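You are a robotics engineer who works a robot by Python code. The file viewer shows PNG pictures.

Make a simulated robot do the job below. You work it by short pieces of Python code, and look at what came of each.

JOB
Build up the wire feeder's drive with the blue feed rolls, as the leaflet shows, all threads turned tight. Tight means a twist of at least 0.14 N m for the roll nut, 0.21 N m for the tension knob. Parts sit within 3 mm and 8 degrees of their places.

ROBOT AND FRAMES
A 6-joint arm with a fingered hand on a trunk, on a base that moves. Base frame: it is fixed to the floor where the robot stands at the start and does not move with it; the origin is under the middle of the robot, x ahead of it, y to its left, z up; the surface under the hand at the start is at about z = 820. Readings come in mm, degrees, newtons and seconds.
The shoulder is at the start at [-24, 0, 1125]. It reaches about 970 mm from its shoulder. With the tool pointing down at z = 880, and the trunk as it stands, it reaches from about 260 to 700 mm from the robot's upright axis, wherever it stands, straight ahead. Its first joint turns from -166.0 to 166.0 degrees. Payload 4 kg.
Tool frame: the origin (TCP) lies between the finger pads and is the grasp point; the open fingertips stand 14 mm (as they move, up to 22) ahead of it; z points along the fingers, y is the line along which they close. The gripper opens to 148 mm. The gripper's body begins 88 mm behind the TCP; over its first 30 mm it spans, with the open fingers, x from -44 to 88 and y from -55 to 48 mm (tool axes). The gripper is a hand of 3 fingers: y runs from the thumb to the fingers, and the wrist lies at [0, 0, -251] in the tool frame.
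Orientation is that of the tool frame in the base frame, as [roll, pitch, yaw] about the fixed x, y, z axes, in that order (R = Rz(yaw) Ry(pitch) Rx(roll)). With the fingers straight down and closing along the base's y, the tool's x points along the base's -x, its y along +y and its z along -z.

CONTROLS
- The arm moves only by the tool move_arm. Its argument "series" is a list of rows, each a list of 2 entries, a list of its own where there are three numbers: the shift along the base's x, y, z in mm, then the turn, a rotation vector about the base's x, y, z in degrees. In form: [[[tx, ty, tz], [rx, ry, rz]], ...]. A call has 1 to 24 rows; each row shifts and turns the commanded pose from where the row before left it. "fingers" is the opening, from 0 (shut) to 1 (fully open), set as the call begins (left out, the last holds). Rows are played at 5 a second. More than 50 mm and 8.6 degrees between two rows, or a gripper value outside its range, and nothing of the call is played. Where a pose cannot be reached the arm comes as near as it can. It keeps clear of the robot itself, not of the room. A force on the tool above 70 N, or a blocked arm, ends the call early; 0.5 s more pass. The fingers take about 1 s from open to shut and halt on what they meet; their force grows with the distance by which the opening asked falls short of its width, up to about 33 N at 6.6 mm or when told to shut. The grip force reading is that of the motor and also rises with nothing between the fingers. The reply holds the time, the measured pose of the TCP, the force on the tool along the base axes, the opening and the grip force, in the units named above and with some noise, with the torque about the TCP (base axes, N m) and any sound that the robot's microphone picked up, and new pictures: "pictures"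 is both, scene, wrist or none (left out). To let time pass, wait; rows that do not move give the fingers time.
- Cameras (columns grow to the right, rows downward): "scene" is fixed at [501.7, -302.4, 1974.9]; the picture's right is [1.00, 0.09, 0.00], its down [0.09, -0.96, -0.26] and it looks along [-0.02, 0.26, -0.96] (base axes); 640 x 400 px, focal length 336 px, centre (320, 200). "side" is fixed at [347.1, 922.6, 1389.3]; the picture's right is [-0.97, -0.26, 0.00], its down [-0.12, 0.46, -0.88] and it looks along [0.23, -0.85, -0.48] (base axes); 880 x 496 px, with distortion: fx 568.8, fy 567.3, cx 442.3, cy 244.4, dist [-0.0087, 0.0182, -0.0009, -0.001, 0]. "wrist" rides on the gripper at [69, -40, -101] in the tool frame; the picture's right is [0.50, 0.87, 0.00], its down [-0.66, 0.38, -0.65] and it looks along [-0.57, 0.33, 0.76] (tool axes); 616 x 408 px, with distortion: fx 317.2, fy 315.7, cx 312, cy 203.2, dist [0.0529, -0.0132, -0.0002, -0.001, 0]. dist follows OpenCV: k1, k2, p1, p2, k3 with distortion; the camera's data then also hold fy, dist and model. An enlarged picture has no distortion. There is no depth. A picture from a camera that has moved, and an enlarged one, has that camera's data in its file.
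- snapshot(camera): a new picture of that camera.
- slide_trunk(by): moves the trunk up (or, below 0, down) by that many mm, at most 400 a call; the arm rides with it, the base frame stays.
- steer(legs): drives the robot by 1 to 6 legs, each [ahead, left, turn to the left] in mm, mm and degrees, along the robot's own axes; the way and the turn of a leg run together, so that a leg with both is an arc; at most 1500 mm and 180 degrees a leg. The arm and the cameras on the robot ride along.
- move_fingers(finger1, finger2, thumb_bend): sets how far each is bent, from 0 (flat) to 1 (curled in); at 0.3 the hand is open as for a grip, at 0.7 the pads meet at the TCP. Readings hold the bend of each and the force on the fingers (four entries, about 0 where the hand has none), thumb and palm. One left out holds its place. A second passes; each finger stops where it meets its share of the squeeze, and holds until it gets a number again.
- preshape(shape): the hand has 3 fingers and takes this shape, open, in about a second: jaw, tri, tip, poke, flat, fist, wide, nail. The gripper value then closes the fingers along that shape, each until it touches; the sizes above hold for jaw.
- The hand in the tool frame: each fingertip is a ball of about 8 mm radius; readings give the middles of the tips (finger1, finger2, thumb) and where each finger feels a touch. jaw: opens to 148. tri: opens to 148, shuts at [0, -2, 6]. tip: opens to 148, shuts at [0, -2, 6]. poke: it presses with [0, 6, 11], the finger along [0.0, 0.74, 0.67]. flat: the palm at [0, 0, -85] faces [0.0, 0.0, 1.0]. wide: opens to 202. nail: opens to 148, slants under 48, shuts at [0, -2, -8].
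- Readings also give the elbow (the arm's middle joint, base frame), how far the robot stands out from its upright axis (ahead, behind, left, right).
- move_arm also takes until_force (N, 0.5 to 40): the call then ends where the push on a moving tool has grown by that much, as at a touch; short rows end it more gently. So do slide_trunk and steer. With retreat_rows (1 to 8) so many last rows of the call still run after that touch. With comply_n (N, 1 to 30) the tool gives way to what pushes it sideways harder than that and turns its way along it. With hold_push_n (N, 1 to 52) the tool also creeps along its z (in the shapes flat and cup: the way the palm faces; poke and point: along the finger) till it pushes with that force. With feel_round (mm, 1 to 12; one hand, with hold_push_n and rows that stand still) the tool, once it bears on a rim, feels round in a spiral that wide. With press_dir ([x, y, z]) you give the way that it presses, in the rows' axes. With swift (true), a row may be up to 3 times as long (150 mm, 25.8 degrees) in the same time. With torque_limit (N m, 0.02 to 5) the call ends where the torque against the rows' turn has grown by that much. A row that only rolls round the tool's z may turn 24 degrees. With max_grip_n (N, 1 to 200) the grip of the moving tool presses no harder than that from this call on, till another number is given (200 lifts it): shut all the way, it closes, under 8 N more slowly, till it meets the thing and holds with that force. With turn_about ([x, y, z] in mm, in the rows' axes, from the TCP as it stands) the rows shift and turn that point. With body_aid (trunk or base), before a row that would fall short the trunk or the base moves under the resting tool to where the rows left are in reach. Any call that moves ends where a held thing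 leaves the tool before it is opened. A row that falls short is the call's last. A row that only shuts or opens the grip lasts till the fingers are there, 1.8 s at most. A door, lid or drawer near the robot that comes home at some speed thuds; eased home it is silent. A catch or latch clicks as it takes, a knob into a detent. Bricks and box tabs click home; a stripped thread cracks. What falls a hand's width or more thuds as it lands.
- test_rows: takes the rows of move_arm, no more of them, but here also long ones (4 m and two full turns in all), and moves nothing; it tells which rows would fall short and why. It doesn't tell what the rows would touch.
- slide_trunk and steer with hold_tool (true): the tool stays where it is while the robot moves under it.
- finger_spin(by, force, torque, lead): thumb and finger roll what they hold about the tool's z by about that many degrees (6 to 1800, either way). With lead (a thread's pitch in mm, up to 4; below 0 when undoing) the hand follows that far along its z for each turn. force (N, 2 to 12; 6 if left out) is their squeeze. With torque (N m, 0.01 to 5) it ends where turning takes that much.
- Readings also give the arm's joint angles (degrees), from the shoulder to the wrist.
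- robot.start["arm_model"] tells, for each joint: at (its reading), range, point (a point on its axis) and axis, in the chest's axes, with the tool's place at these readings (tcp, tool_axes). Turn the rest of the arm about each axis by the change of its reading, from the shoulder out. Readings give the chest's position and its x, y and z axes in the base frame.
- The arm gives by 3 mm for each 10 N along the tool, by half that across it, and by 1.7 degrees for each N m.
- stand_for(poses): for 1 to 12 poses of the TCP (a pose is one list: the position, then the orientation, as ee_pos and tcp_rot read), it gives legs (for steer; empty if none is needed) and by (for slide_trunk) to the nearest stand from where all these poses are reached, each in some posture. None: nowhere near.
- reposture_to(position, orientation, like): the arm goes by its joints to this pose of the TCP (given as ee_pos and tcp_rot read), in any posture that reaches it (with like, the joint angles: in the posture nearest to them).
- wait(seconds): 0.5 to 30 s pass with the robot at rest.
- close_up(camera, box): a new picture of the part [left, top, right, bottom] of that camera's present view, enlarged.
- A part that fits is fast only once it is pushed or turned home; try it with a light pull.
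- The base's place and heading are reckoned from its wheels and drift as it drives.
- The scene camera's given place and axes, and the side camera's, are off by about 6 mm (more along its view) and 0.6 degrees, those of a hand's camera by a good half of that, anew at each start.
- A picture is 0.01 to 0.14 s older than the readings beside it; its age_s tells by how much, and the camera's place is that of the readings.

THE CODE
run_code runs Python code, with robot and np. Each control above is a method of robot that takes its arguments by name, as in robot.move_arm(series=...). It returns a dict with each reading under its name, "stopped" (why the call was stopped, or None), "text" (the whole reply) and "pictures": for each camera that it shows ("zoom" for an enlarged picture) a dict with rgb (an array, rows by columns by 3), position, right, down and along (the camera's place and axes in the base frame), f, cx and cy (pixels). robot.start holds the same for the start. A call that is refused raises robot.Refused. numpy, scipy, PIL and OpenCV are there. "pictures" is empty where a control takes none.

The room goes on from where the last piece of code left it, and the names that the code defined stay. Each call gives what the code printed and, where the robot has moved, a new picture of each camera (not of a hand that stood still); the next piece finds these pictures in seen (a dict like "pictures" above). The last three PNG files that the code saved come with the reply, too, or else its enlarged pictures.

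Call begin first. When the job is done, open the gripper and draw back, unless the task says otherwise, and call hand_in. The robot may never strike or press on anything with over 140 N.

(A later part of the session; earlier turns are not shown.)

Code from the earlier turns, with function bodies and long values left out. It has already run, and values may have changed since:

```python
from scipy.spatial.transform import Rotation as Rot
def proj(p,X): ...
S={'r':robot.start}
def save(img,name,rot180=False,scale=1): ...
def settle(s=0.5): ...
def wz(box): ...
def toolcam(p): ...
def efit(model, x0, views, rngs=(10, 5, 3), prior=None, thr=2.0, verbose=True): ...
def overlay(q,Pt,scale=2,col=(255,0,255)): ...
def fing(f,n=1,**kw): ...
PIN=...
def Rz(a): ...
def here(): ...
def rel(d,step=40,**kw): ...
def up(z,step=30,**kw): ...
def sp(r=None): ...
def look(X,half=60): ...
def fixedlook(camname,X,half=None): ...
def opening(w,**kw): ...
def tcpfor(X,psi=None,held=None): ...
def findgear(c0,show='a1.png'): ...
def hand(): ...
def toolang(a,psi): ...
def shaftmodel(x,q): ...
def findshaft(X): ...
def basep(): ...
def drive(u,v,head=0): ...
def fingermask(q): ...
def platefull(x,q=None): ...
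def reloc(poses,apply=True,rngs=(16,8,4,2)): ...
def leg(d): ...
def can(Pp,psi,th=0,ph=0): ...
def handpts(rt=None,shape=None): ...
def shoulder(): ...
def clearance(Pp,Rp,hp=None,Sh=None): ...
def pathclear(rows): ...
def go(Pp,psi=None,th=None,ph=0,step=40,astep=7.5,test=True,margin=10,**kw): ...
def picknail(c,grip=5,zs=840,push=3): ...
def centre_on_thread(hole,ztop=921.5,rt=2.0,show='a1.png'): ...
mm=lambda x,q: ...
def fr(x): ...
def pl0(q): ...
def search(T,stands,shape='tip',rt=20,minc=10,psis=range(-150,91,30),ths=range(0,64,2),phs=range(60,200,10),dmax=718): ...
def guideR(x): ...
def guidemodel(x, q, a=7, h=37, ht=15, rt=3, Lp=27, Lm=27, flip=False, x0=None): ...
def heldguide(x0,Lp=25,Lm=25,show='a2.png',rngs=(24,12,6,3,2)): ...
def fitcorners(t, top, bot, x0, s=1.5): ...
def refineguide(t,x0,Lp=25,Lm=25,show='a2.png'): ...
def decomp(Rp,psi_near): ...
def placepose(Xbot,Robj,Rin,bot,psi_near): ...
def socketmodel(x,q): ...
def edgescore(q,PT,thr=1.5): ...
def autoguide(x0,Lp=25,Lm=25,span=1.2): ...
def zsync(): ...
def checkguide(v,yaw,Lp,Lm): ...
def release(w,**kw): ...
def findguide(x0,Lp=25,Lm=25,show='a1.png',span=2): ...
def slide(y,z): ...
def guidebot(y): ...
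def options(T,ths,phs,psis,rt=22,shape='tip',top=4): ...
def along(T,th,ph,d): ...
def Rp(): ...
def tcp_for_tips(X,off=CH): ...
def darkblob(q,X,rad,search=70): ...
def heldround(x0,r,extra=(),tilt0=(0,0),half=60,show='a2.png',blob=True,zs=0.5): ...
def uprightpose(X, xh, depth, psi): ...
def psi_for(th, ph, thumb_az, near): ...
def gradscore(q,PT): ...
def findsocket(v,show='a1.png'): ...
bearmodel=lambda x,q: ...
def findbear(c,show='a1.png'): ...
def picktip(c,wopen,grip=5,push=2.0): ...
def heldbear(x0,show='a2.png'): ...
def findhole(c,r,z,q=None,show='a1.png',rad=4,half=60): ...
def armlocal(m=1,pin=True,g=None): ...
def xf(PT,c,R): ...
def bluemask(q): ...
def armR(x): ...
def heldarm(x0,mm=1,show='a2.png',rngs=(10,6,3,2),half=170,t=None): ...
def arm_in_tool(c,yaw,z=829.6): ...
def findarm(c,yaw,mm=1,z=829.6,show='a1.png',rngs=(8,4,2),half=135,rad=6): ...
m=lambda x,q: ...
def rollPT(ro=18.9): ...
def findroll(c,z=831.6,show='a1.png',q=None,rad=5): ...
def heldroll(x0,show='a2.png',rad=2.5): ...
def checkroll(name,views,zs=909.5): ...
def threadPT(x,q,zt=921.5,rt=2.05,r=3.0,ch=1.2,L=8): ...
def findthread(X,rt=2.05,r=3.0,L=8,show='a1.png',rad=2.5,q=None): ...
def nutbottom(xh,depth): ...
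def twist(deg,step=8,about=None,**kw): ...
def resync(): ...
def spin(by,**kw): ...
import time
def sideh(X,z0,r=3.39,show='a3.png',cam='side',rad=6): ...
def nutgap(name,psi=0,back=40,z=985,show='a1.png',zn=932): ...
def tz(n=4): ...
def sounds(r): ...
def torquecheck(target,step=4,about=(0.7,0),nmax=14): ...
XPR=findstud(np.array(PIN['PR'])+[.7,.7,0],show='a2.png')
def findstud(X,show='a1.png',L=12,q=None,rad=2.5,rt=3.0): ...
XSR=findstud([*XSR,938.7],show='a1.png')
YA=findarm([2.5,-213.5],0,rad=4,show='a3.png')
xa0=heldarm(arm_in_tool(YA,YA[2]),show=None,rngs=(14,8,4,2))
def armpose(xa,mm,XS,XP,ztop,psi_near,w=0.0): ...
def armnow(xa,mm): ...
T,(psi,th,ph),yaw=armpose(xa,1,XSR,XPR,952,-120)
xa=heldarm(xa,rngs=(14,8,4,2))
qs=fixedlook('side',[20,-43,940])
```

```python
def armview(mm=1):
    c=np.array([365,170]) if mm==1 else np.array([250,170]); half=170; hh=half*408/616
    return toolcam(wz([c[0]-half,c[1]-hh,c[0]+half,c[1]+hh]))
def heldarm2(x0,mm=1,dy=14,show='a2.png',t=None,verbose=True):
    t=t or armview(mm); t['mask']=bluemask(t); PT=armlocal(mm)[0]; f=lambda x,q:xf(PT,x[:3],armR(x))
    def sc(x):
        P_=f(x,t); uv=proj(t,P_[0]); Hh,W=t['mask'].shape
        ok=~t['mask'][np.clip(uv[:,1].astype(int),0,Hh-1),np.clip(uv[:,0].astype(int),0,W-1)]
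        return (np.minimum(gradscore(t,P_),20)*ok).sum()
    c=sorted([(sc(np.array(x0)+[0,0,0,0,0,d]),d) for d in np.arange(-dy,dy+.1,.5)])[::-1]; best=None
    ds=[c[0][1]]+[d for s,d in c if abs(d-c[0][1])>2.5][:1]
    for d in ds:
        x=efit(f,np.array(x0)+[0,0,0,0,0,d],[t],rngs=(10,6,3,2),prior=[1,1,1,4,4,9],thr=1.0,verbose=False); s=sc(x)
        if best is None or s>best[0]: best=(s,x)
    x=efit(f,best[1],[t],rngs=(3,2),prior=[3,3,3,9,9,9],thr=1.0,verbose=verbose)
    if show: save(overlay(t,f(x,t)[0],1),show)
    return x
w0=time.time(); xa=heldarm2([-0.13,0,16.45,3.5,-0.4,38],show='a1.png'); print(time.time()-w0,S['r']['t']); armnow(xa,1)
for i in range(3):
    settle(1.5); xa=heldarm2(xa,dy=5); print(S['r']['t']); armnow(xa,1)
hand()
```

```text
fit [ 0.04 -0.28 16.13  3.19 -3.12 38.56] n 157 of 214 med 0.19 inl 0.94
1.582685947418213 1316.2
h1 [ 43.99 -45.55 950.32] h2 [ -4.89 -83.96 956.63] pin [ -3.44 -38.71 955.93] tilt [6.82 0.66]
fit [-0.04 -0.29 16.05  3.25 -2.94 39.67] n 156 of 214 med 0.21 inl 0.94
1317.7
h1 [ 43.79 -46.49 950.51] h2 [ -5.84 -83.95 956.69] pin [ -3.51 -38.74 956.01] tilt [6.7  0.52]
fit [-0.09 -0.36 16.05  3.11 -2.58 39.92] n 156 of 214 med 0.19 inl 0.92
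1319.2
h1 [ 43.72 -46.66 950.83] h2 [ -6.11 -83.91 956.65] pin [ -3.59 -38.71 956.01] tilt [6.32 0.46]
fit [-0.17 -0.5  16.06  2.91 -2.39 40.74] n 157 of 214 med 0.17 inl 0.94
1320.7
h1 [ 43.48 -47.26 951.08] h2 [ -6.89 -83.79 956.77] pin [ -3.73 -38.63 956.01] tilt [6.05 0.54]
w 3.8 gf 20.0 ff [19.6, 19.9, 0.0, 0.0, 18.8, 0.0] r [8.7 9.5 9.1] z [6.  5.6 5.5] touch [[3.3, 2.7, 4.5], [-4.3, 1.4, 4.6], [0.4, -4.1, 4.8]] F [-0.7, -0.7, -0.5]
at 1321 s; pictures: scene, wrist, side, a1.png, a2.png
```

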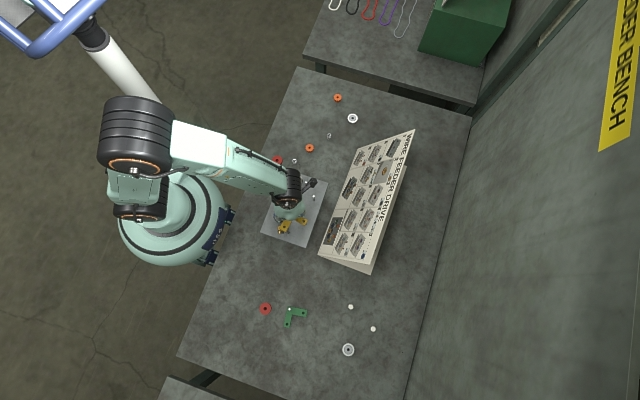

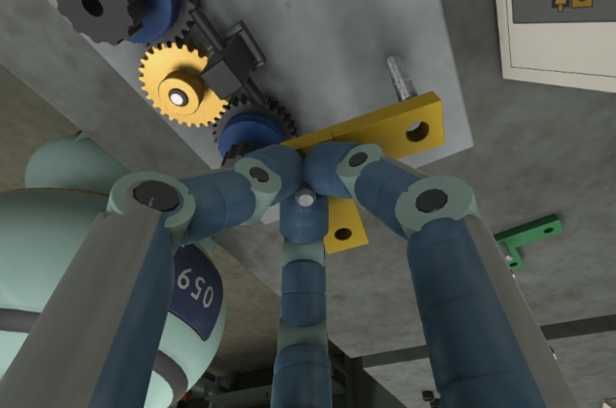

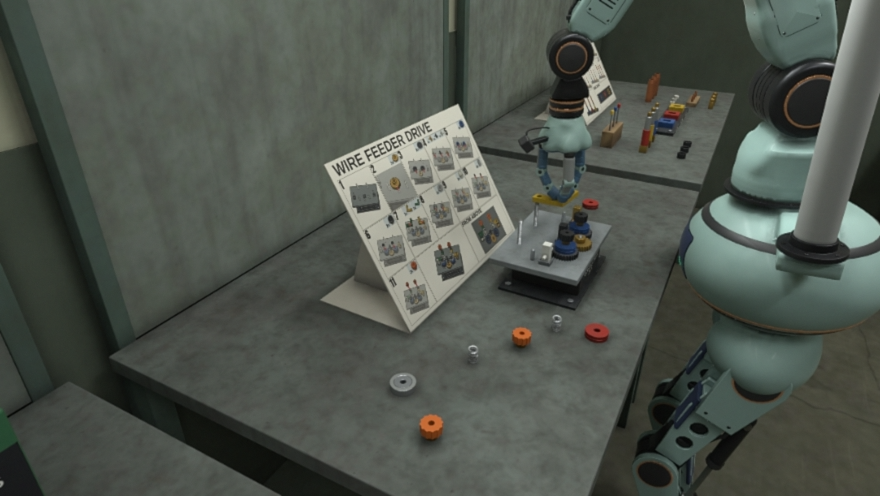

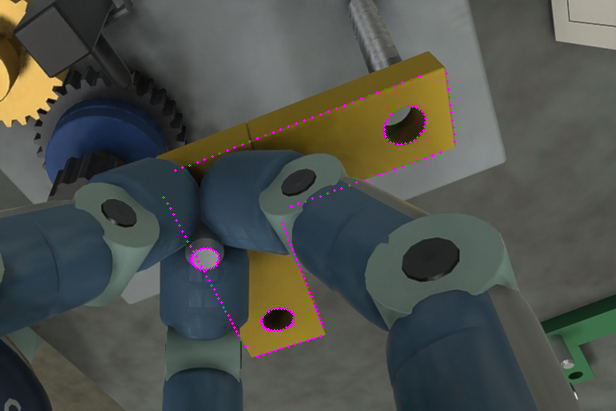

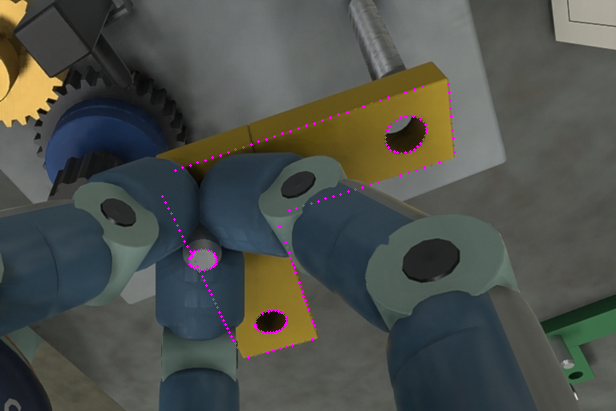

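```python
rel([0,0,4])
for i,z in enumerate((956,953,951)):
    T,(psi,th,ph),yaw=armpose(xa,1,XSR,XPR,z,-120); print(T.round(1),round(psi,1),round(th,1),round(ph))
    go(T,psi=psi,th=th,ph=ph,step=5,astep=3,test=False)
    xa=heldarm2(xa,dy=12); h1,h2=armnow(xa,1); print('t',S['r']['t'],'err',(h1[:2]-XSR).round(2),(h2[:2]-XPR).round(2))
```

```text
[ -4.2 -42.8 972.1] -109.3 3.8 170
fit [-0.26 -0.43 16.19  2.93 -2.26 41.  ] n 156 of 214 med 0.17 inl 0.94
h1 [ 44.6  -42.88 956.09] h2 [  1.13 -87.77 955.94] pin [ -3.65 -42.75 956.02] tilt [-0.08 -0.11]
t 1322.8 err [-0.02 -0.3 ] [-0.05  0.07]
[ -4.2 -42.6 969.2] -109.0 3.7 169
fit [-0.26 -0.43 16.18  3.05 -2.16 41.05] n 156 of 214 med 0.19 inl 0.96
h1 [ 44.5  -42.58 953.14] h2 [  1.2  -87.63 953.02] pin [ -3.75 -42.63 953.14] tilt [ 0.   -0.16]
t 1323.3 err [-0.12  0.  ] [0.01 0.21]
[ -4.2 -42.6 967.2] -109.0 3.7 166
fit [-0.26 -0.43 16.19  3.04 -2.15 41.05] n 157 of 214 med 0.2 inl 0.94
h1 [ 44.57 -42.63 951.04] h2 [  1.3  -87.71 951.03] pin [ -3.68 -42.71 951.03] tilt [-0.01  0.  ]
t 1323.9 err [-0.05 -0.04] [0.12 0.13]
at 1324 s; pictures: scene, wrist, side, a2.png
```

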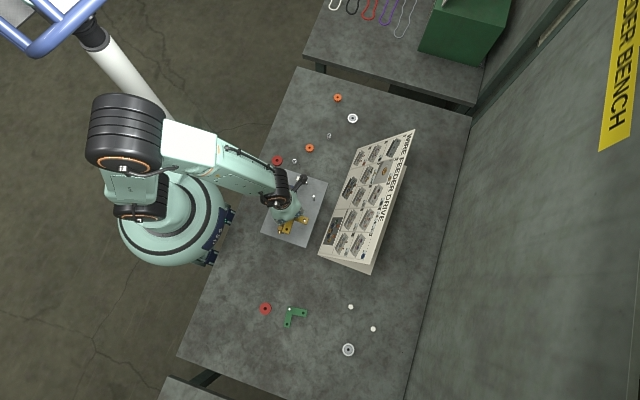

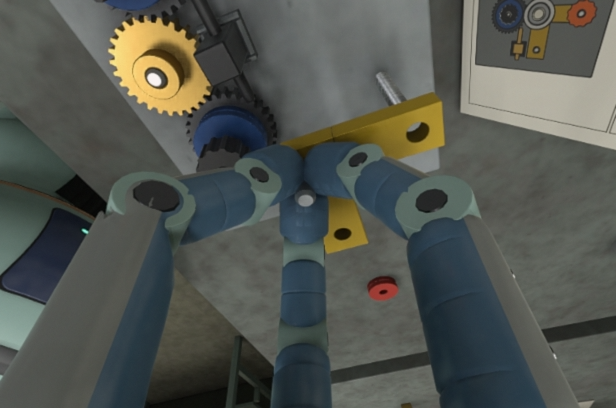

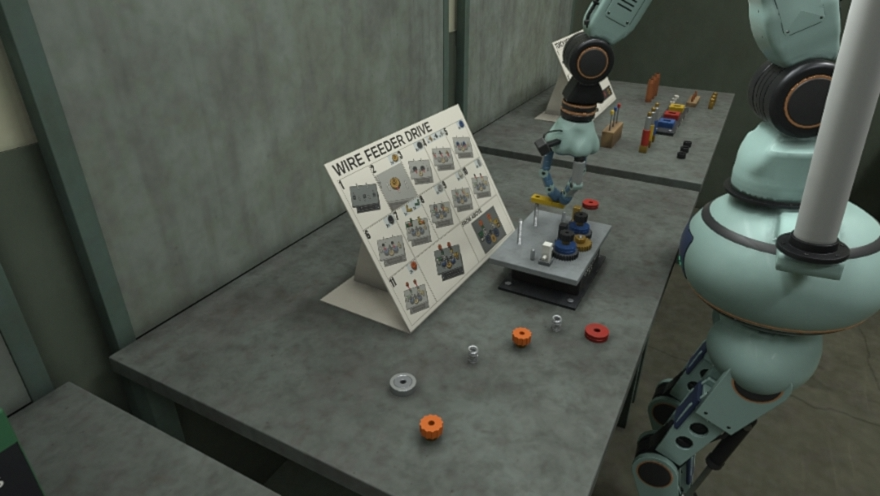

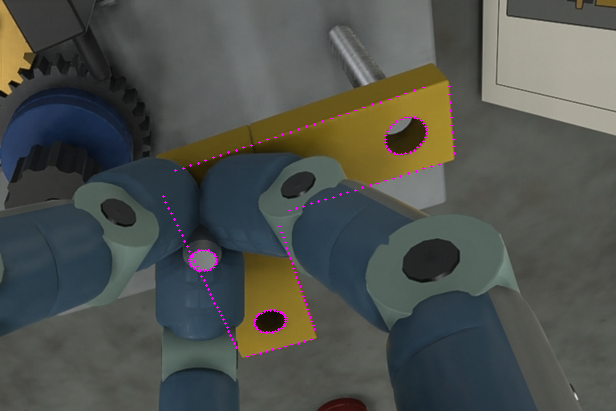

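```python
for dz in (5,8):
    r=rel([0,0,-dz],step=1.7,until_force=2.5); xa=heldarm2(xa,dy=6); h1,h2=armnow(xa,1); sp()
    if r['stopped'] or h1[2]-h2[2]>2.5: break
q=look([44.6,-42.6,938],52); save(q['rgb'],'a1.png')
qs=fixedlook('side',[20,-43,930]); save(qs['rgb'],'a3.png')
```

```text
fit [-0.25 -0.43 16.18  3.03 -2.14 41.07] n 155 of 214 med 0.19 inl 0.95
h1 [ 44.56 -42.54 945.77] h2 [  1.28 -87.61 945.76] pin [ -3.69 -42.61 945.75] tilt [-0.03  0.  ]
t 1325.0 P [ -4.3 -41.9 960.1] cmd [ -4.2 -42.5 961.9] F [-0.5 -0.1 -0.4] T [0.02 0.01 0.  ] w 3.8 gf 20.3 stop None []
fit [-0.27 -0.44 16.19  3.05 -2.12 41.06] n 154 of 214 med 0.21 inl 0.94
h1 [ 44.37 -42.49 937.76] h2 [  1.09 -87.57 937.73] pin [ -3.88 -42.57 937.74] tilt [-0.02 -0.02]
t 1326.3 P [ -5.6 -42.2 953.9] cmd [ -4.4 -42.5 953.9] F [ 0.  -0.5 -1.1] T [ 0.   -0.01  0.  ] w 3.8 gf 20.0 stop None []
at 1326 s; pictures: scene, wrist, side, a2.png, a1.png, a3.png
```

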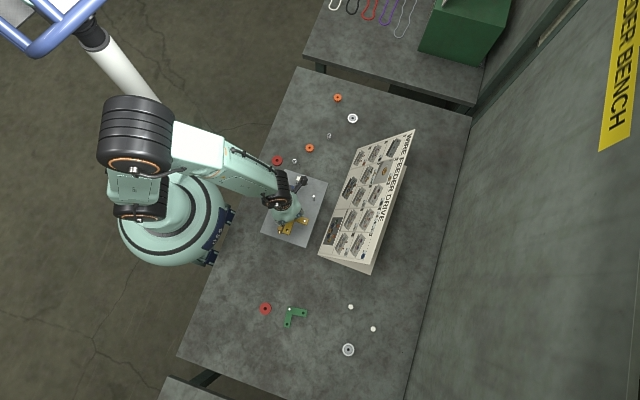

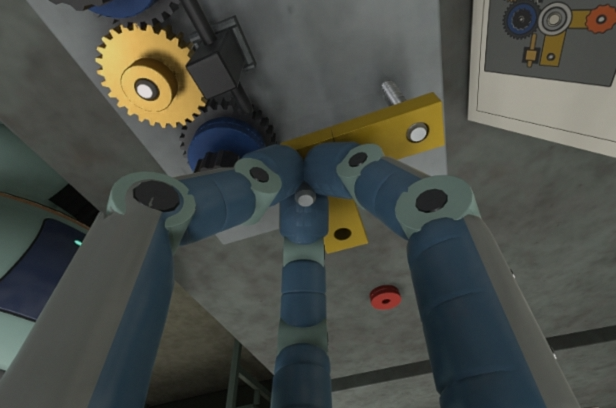

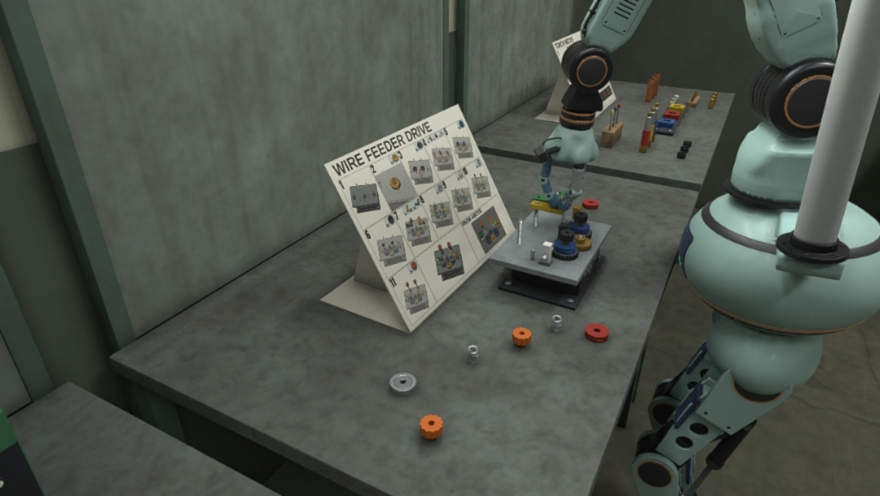

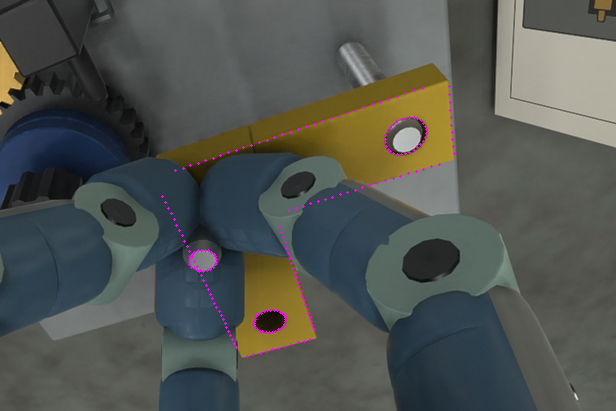

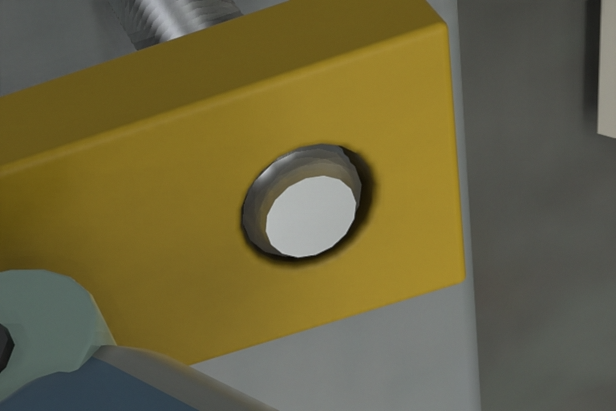

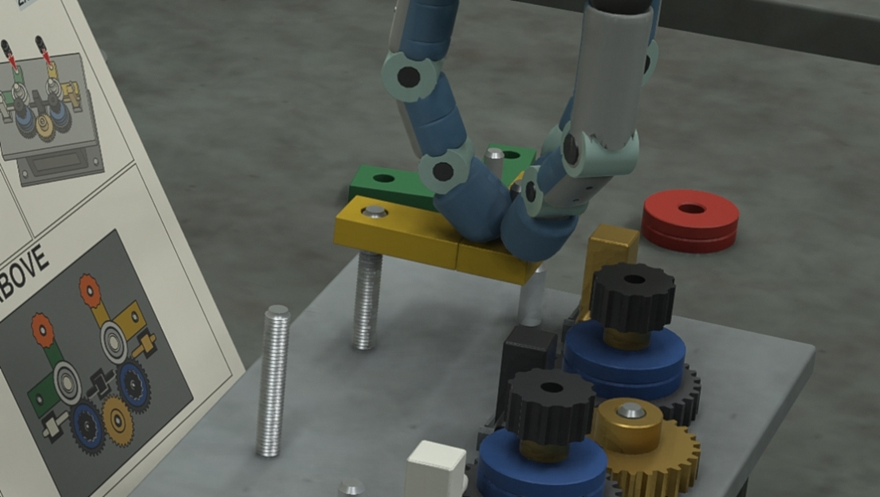

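```python
for dz in (15,6,9):
    r=rel([0,0,-dz],step=1.7,until_force=2.5); xa=heldarm2(xa,dy=6); h1,h2=armnow(xa,1); sp()
    if r['stopped'] or abs(h1[2]-h2[2])>2.5 or np.linalg.norm(h2[:2]-XPR)>1.2: break
qs=fixedlook('side',[20,-43,920]); save(qs['rgb'],'a3.png')
```

```text
fit [-0.17 -0.51 16.07  3.07 -2.11 41.1 ] n 152 of 214 med 0.21 inl 0.85
h1 [ 44.5  -42.46 922.94] h2 [  1.19 -87.5  922.88] pin [ -3.75 -42.5  922.92] tilt [-0.02 -0.05]
t 1328.6 P [ -3.6 -42.8 939.4] cmd [ -4.3 -42.5 939. ] F [-0.3 -0.7 -1.1] T [0.02 0.   0.01] w 3.8 gf 20.0 stop None []
fit [-0.26 -0.51 16.09  2.98 -2.48 41.07] n 151 of 214 med 0.17 inl 0.85
h1 [ 44.46 -42.43 916.7 ] h2 [  1.17 -87.49 917.06] pin [ -3.79 -42.49 916.87] tilt [0.19 0.27]
t 1329.7 P [ -4.  -42.  932.8] cmd [ -4.3 -42.5 933. ] F [-0.4 -0.5 -1.8] T [-0.01 -0.02  0.01] w 3.9 gf 20.2 stop None []
fit [-0.42 -0.25 16.52  2.67 -2.05 40.45] n 143 of 214 med 0.36 inl 0.89
h1 [ 44.48 -42.12 907.6 ] h2 [  1.69 -87.65 907.53] pin [ -3.76 -42.7  907.32] tilt [-0.33  0.22]
t 1331.4 P [ -4.7 -41.6 922.8] cmd [ -4.3 -42.4 923.8] F [ 0.4  0.3 -0.1] T [ 0.01 -0.02 -0.02] w 3.9 gf 20.0 stop None []
at 1331 s; pictures: scene, wrist, side, a2.png, a3.png
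```

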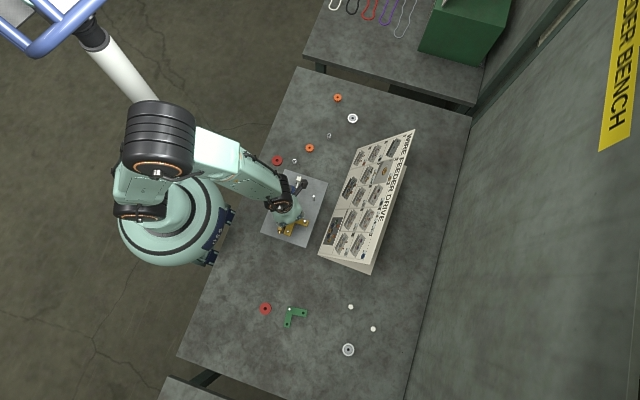

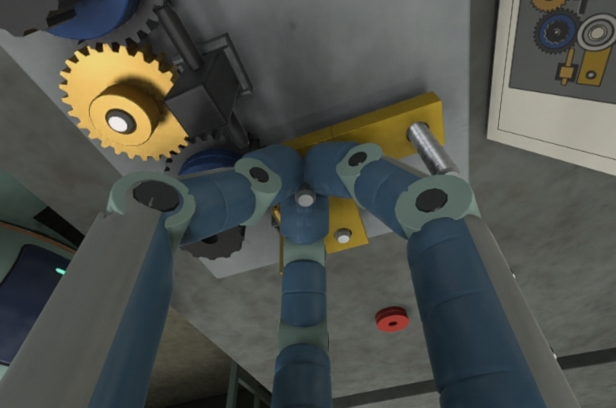

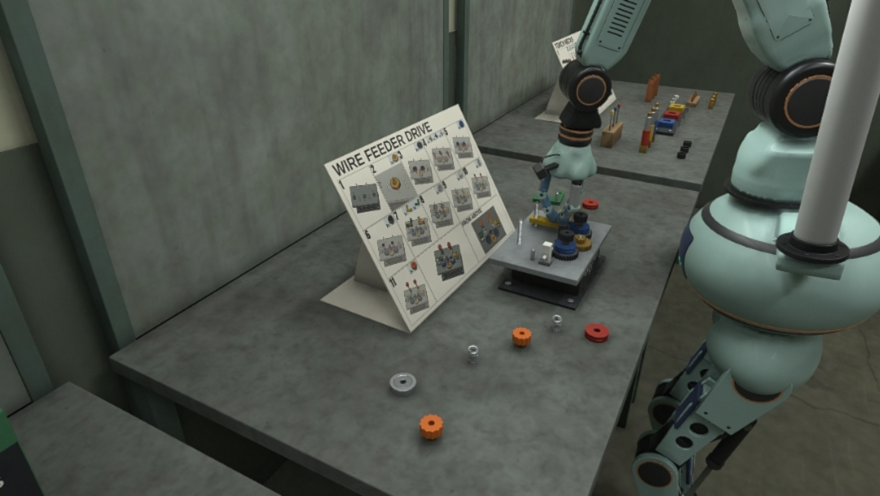

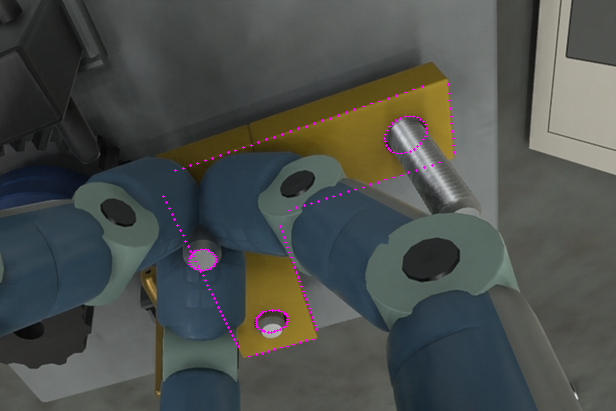

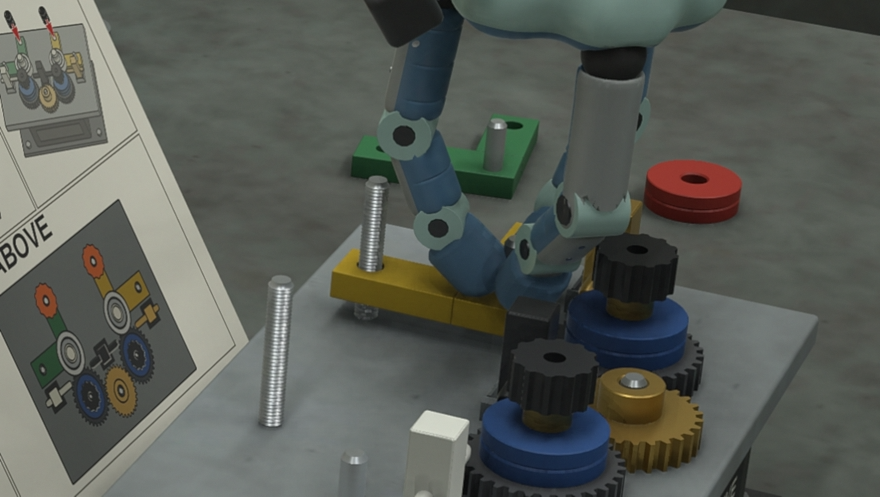

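```python
r=rel([0,0,-5],step=1.0,until_force=2.0); sp()
release(12); up(950,step=6); up(985,step=15); opening(60)
go([0,-43,965],psi=-120,th=0,step=15,astep=4); settle()
def checkarm(mm,z=898.5,show='a1.png'):
    c=[-3.9,-43.2*mm+.6]; PT=armlocal(mm)[0]; cc=xf(PT,[*c,z],Rz(0))[0]; q=look((cc.min(0)+cc.max(0))/2,140); q['mask']=bluemask(q)
    f=lambda x,q:xf(PT,x[:3],Rot.from_rotvec([x[3],x[4],0],degrees=True)*Rz(x[5]))
    best=max((np.minimum(gradscore(q,f([c[0]+a,c[1]+b,z,0,0,0],q)),15).sum(),a,b) for a in np.arange(-4,4.1,.5) for b in np.arange(-4,4.1,.5))
    x=efit(f,[c[0]+best[1],c[1]+best[2],z,0,0,0],[q],rngs=(8,4,2),thr=1.0); save(overlay(q,f(x,q)[0],1.3),show); return x
checkarm(1)
qs=fixedlook('side',[20,-43,900]); save(qs['rgb'],'a3.png')
```

```text
STOPPED stopped in row 5: the force on the tool changed by as much as was asked; the commanded pose now lies on the row's line, as far along as the tool got []
t 1333.0 P [ -4.8 -43.3 921. ] cmd [ -4.3 -42.4 921. ] F [-0.6 -0.1 -0.9] T [-0.02  0.05 -0.02] w 3.9 gf 19.5 stop stopped in row 5: the force on the tool changed by as much as was asked; the commanded pose now lies on the row's line, as far along as the tool got []
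t 1334.8 P [ -4.5 -42.1 920.6] cmd [ -4.5 -42.1 920.6] F [-0.4  0.7  0.3] T [-0.01  0.02 -0.01] w 11.1 gf 0.0 stop None []
fit [ -4.39 -42.94 898.7    0.     0.04   0.49] n 200 of 214 med 0.31 inl 0.9
at 1340 s; pictures: scene, wrist, side, a1.png, a3.png
```

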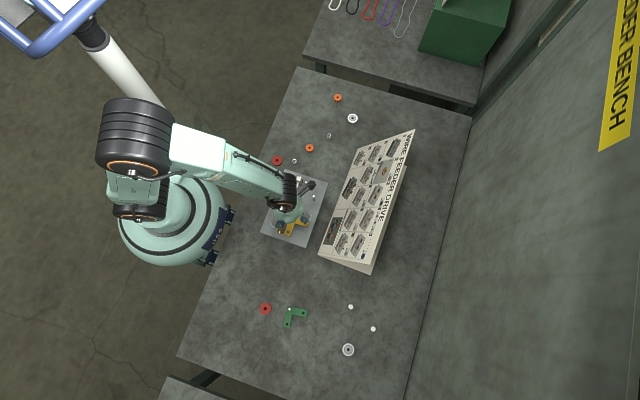

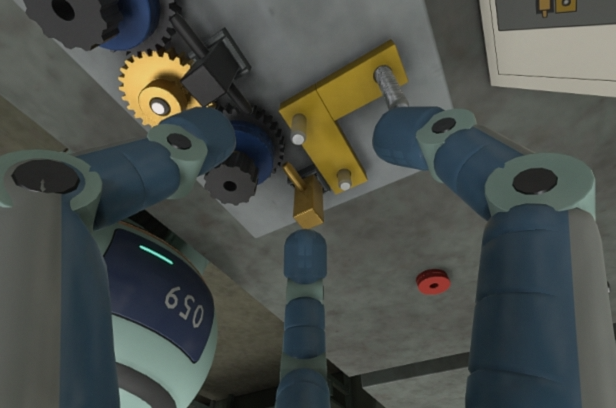

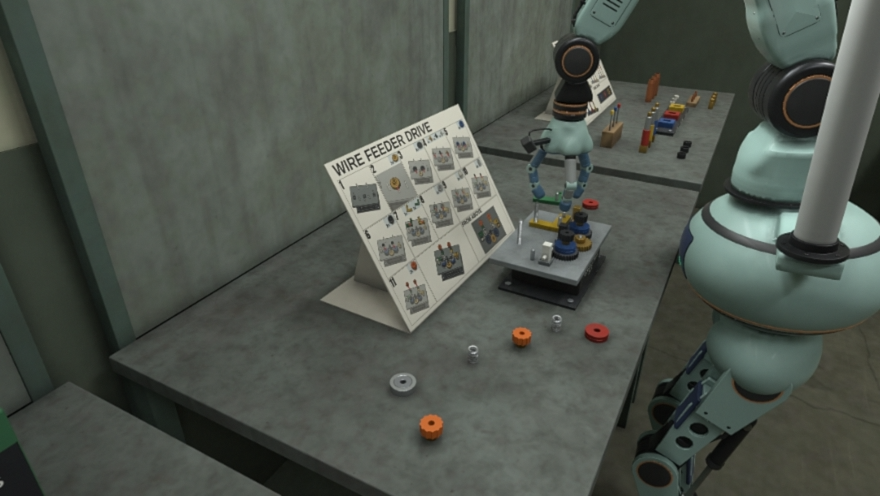

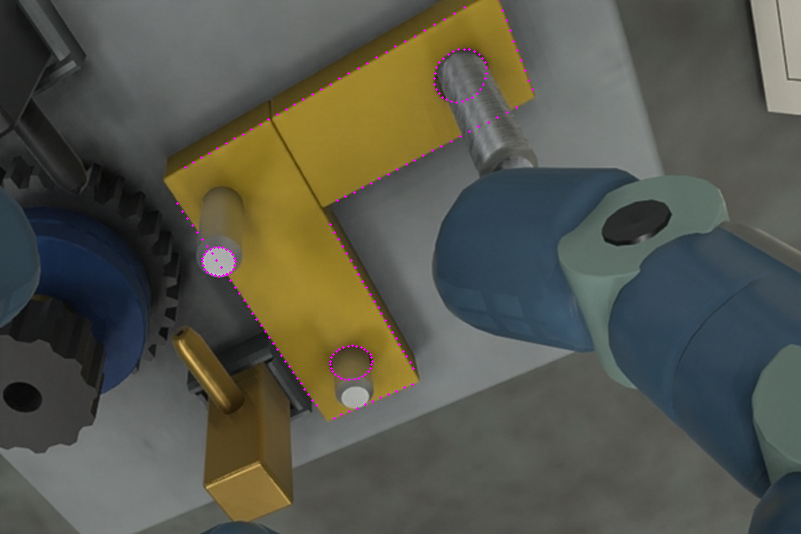

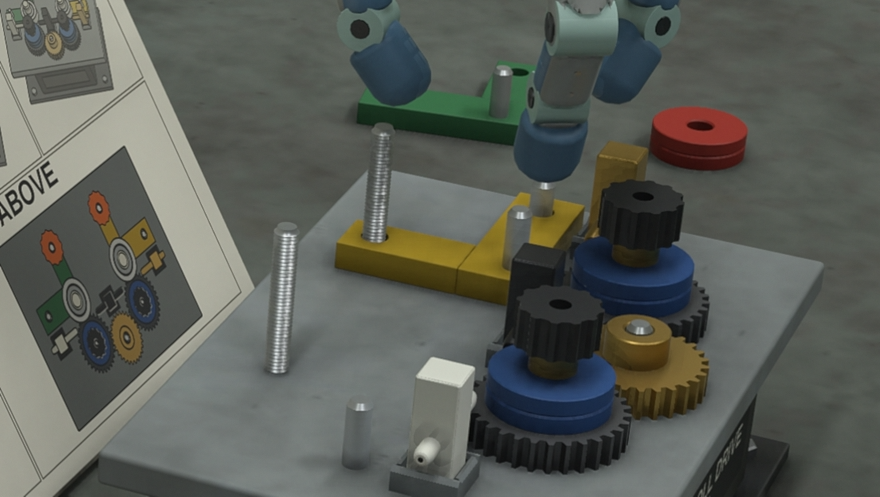

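```python
up(990); opening(60)
go([-5,43,990],psi=0,step=30,astep=8); go([-5,43,985],psi=118,step=30,astep=8); up(972); settle(1); sp()
XSL=findstud(np.array(PIN['SL'])+[1,.7,0],show='a1.png'); XPL=findstud(np.array(PIN['PL'])+[1,.7,0],show='a2.png',rt=2.8); print(XSL-XPL)
up(1000); opening(40); go([40,-200,1000],psi=38,step=45,astep=8); go([84,-315,930],step=40); up(885,step=25); settle()
GA=findarm([84,-314.5],-82,mm=-1,rad=4,show='a3.png')
```

```text
t 1349.5 P [ -5.   43.5 972.2] cmd [ -5.3  42.9 971.8] F [0.4 0.2 0.8] T [ 0.04 -0.01 -0.06] w 58.4 gf 0.0 stop None []
fit [44.38 43.67] n 53 of 66 med 0.32 inl 0.96
fit [ 1.18 89.43] n 49 of 66 med 0.26 inl 0.8
[ 43.2  -45.76]
fit [  83.55 -314.46  -81.88] n 191 of 214 med 0.55 inl 0.84
at 1356 s; pictures: scene, wrist, side, a1.png, a2.png, a3.png
```

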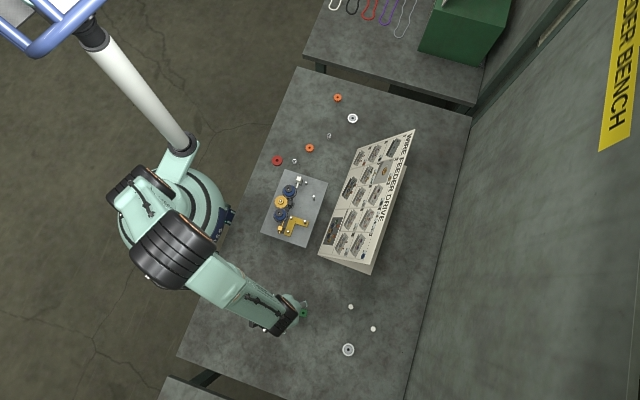

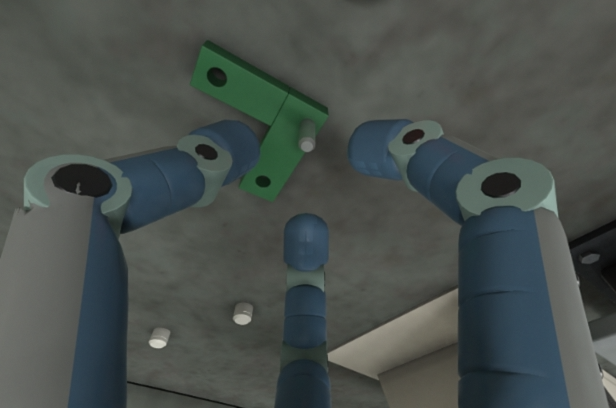

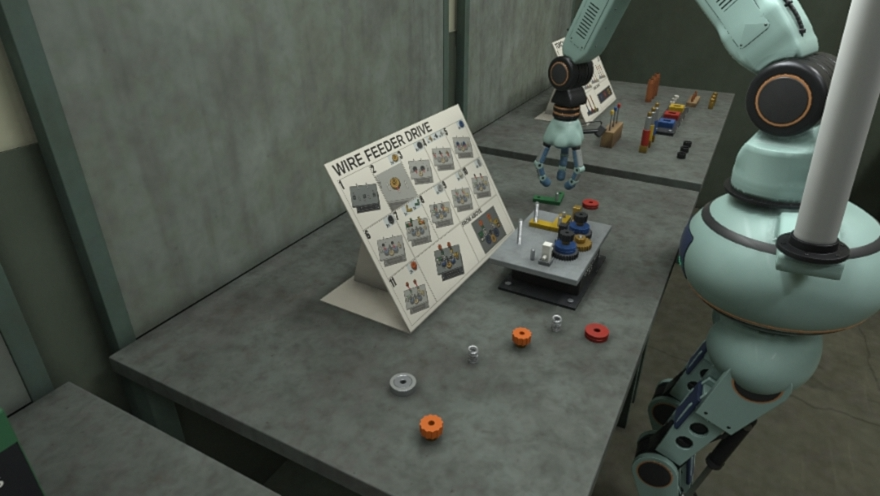

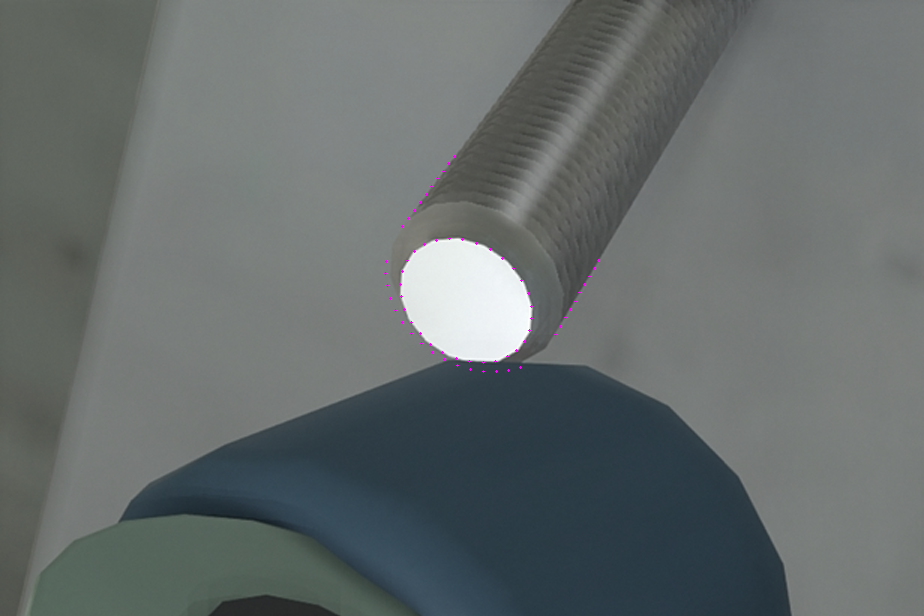

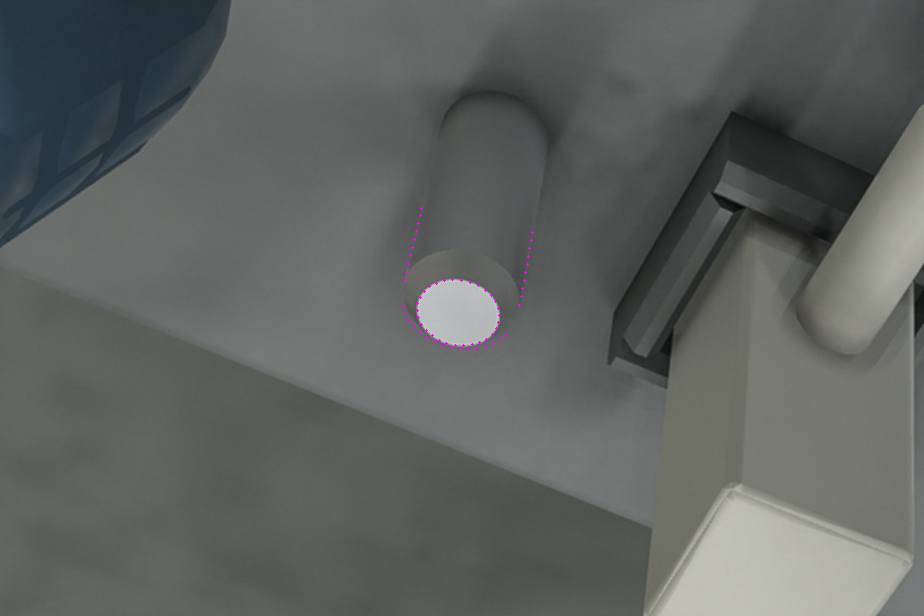

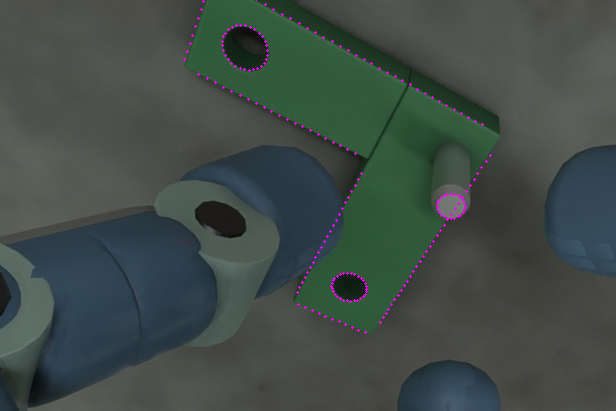

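```python
def level(xa,mm):
    R=Rp()*armR(xa); a=R.apply([1,0,0]); Rt=Rz(np.degrees(np.arctan2(a[1],a[0])))*armR(xa).inv(); psi,th,ph=decomp(Rt,S['psi'])
    go(here(),psi=psi,th=th,ph=ph,astep=3,test=False)
opening(22)
go(tcpfor([GA[0],GA[1],860],held=[0.3,0.0]),step=10); settle()
r=rel([0,0,846.0-here()[2]],step=2,until_force=3); settle(); sp()
fing(0,n=6,max_grip_n=20); hand(); sp()
xa0=heldarm2(arm_in_tool(GA,GA[2]),mm=-1,dy=6,show='a1.png')
rel([0,0,12],step=3); settle(.7); hand(); sp()
xa=heldarm2(xa0+[0,0,0,2.5,0,0],mm=-1,dy=8); armnow(xa,-1)
level(xa,-1); settle(.5); xa=heldarm2(xa,mm=-1,dy=8); armnow(xa,-1)
```

```text
t 1361.4 P [  83.9 -313.4  846.4] cmd [  84.  -314.1  846.1] F [ 0.7 -1.1 -0.1] T [ 0.01  0.   -0.01] w 22.0 gf 0.0 stop None []
w 3.4 gf 14.3 ff [12.5, 13.0, 0.1, 0.0, 13.3, 0.0] r [10.5  9.7  9. ] z [5.2 6.6 6. ] touch [[3.9, 1.8, 4.8], [-2.8, 1.8, 5.8], [0.6, -3.8, 6.5]] F [0.0, 0.3, -0.4]
t 1363.8 P [  84.1 -313.5  846.3] cmd [  84.  -314.1  846.1] F [-0.1  0.3 -0.4] T [-0.03  0.    0.02] w 3.4 gf 14.3 stop None []
fit [  0.7    0.13  15.99  -0.55   0.61 -90.06] n 148 of 214 med 0.13 inl 0.99
w 3.4 gf 14.2 ff [12.5, 12.6, 0.0, 0.0, 13.7, 0.0] r [10.5  9.   9. ] z [5.2 5.8 6. ] touch [[3.8, 2.3, 5.3], [-3.1, 2.3, 5.9], [0.3, -4.0, 6.2]] F [-0.9, 0.0, -0.8]
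t 1365.7 P [  83.2 -313.4  857.7] cmd [  83.8 -313.9  858. ] F [-0.9 -0.2 -0.8] T [-0.01 -0.   -0.02] w 3.4 gf 14.2 stop None []
fit [  1.02   0.15  15.88  -1.72   2.64 -90.22] n 142 of 214 med 0.15 inl 0.99
h1 [  89.56 -361.63  840.67] h2 [ 128.   -312.37  839.91] pin [  82.8  -313.88  842.13] tilt [ 2.85 -1.34]
fit [  1.04   0.15  15.97  -1.77   2.65 -90.26] n 145 of 214 med 0.14 inl 0.97
h1 [  90.38 -362.02  841.97] h2 [ 128.84 -312.77  842.01] pin [  83.58 -314.26  842.01] tilt [ 0.01 -0.05]
at 1367 s; pictures: scene, wrist, side, a1.png, a2.png
```

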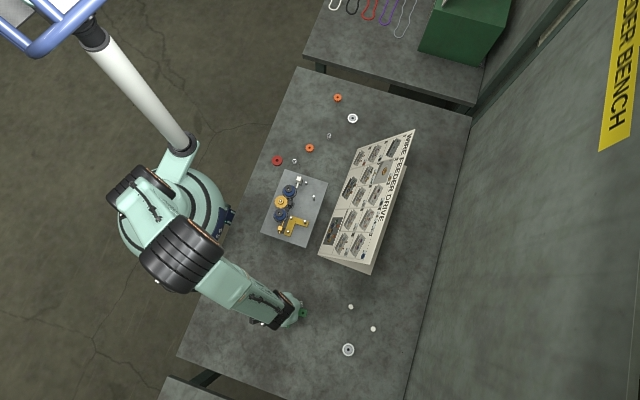

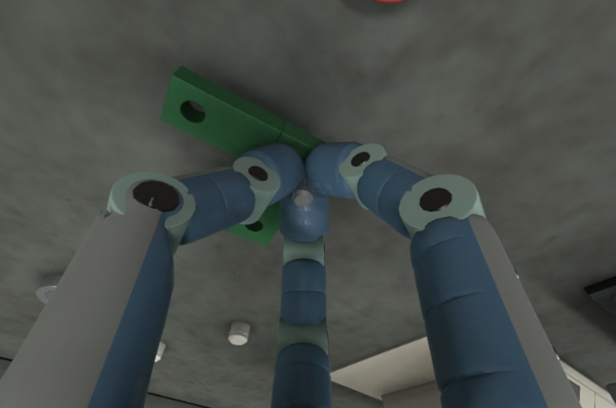

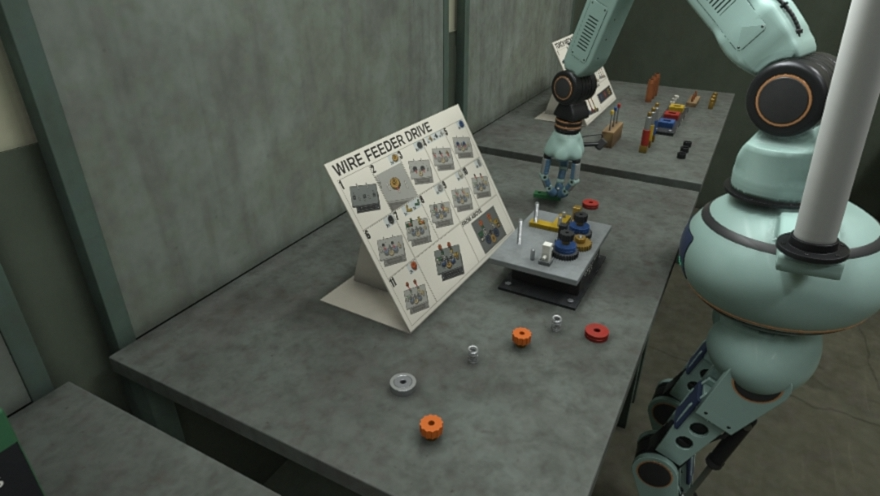

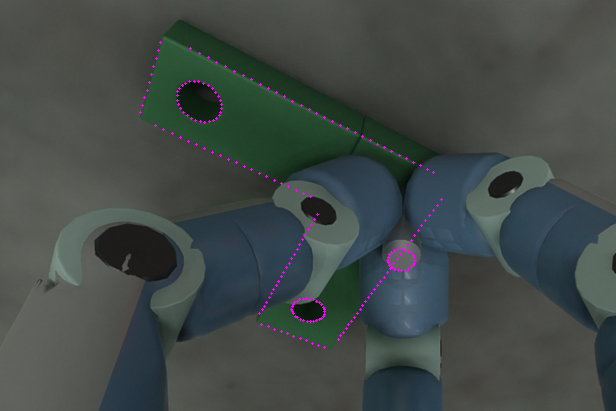

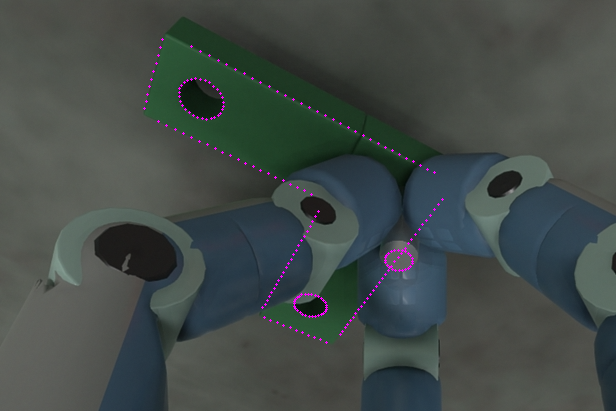

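```python
up(900,step=15); rel([-40,90,95],step=35)
T,(psi,th,ph),yaw=armpose(xa,-1,XSL,XPL,976,120); print(T,psi,th,ph,yaw)
go(T,psi=psi,th=th,ph=ph,step=25,astep=6); settle(1)
xa=heldarm2(xa,mm=-1,dy=25,show='a1.png'); armnow(xa,-1)
for i,z in enumerate((962,954,951)):
    T,(psi,th,ph),yaw=armpose(xa,-1,XSL,XPL,z,120); print(T.round(1),round(psi,1),round(th,1),round(ph))
    if th>7: break
    go(T,psi=psi,th=th,ph=ph,step=5,astep=3,test=(i==0))
    xa=heldarm2(xa,mm=-1,dy=12); h1,h2=armnow(xa,-1); print('t',S['r']['t'],'err',(h1[:2]-XSL).round(2),(h2[:2]-XPL).round(2))
sp()
```

```text
[ -4.2   44.45 992.  ] 119.29639931948456 3.1845567913701958 -124.5437809690487 -0.44733224707761954
fit [  1.06   0.34  15.65  -0.82   2.75 -91.41] n 142 of 214 med 0.18 inl 0.92
h1 [ 43.43  44.8  976.84] h2 [ -0.35  89.38 976.02] pin [ -4.82  44.32 976.04] tilt [-0.95  0.11]
[ -3.7  44.5 977.7] 118.1 2.9 -108
fit [  1.01   0.38  15.72  -0.82   2.73 -91.42] n 141 of 214 med 0.21 inl 0.93
h1 [ 44.32  43.55 961.68] h2 [  1.41  88.98 961.69] pin [ -3.93  44.02 961.68] tilt [ 0.   -0.02]
t 1374.7 err [-0.06 -0.11] [ 0.23 -0.45]
[ -3.7  44.4 969.8] 118.1 2.8 -109
fit [  1.03   0.36  15.68  -0.81   2.75 -91.43] n 142 of 214 med 0.2 inl 0.95
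h1 [ 44.62  43.52 954.39] h2 [  1.71  88.95 954.36] pin [ -3.63  43.99 954.37] tilt [-0.01  0.02]
t 1375.5 err [ 0.23 -0.15] [ 0.53 -0.48]
[ -3.7  44.4 966.7] 118.1 2.9 -108
fit [  1.03   0.36  15.68  -0.81   2.74 -91.44] n 140 of 214 med 0.21 inl 0.96
h1 [ 44.52  43.35 950.92] h2 [  1.61  88.77 950.92] pin [ -3.73  43.81 950.92] tilt [-0.   -0.01]
t 1375.9 err [ 0.13 -0.32] [ 0.43 -0.66]
t 1375.9 P [ -3.1  42.8 966.3] cmd [ -3.6  44.1 966.6] F [ 0.4  0.1 -1.1] T [0. 0. 0.] w 3.6 gf 20.2 stop None []
at 1376 s; pictures: scene, wrist, side, a1.png, a2.png
```

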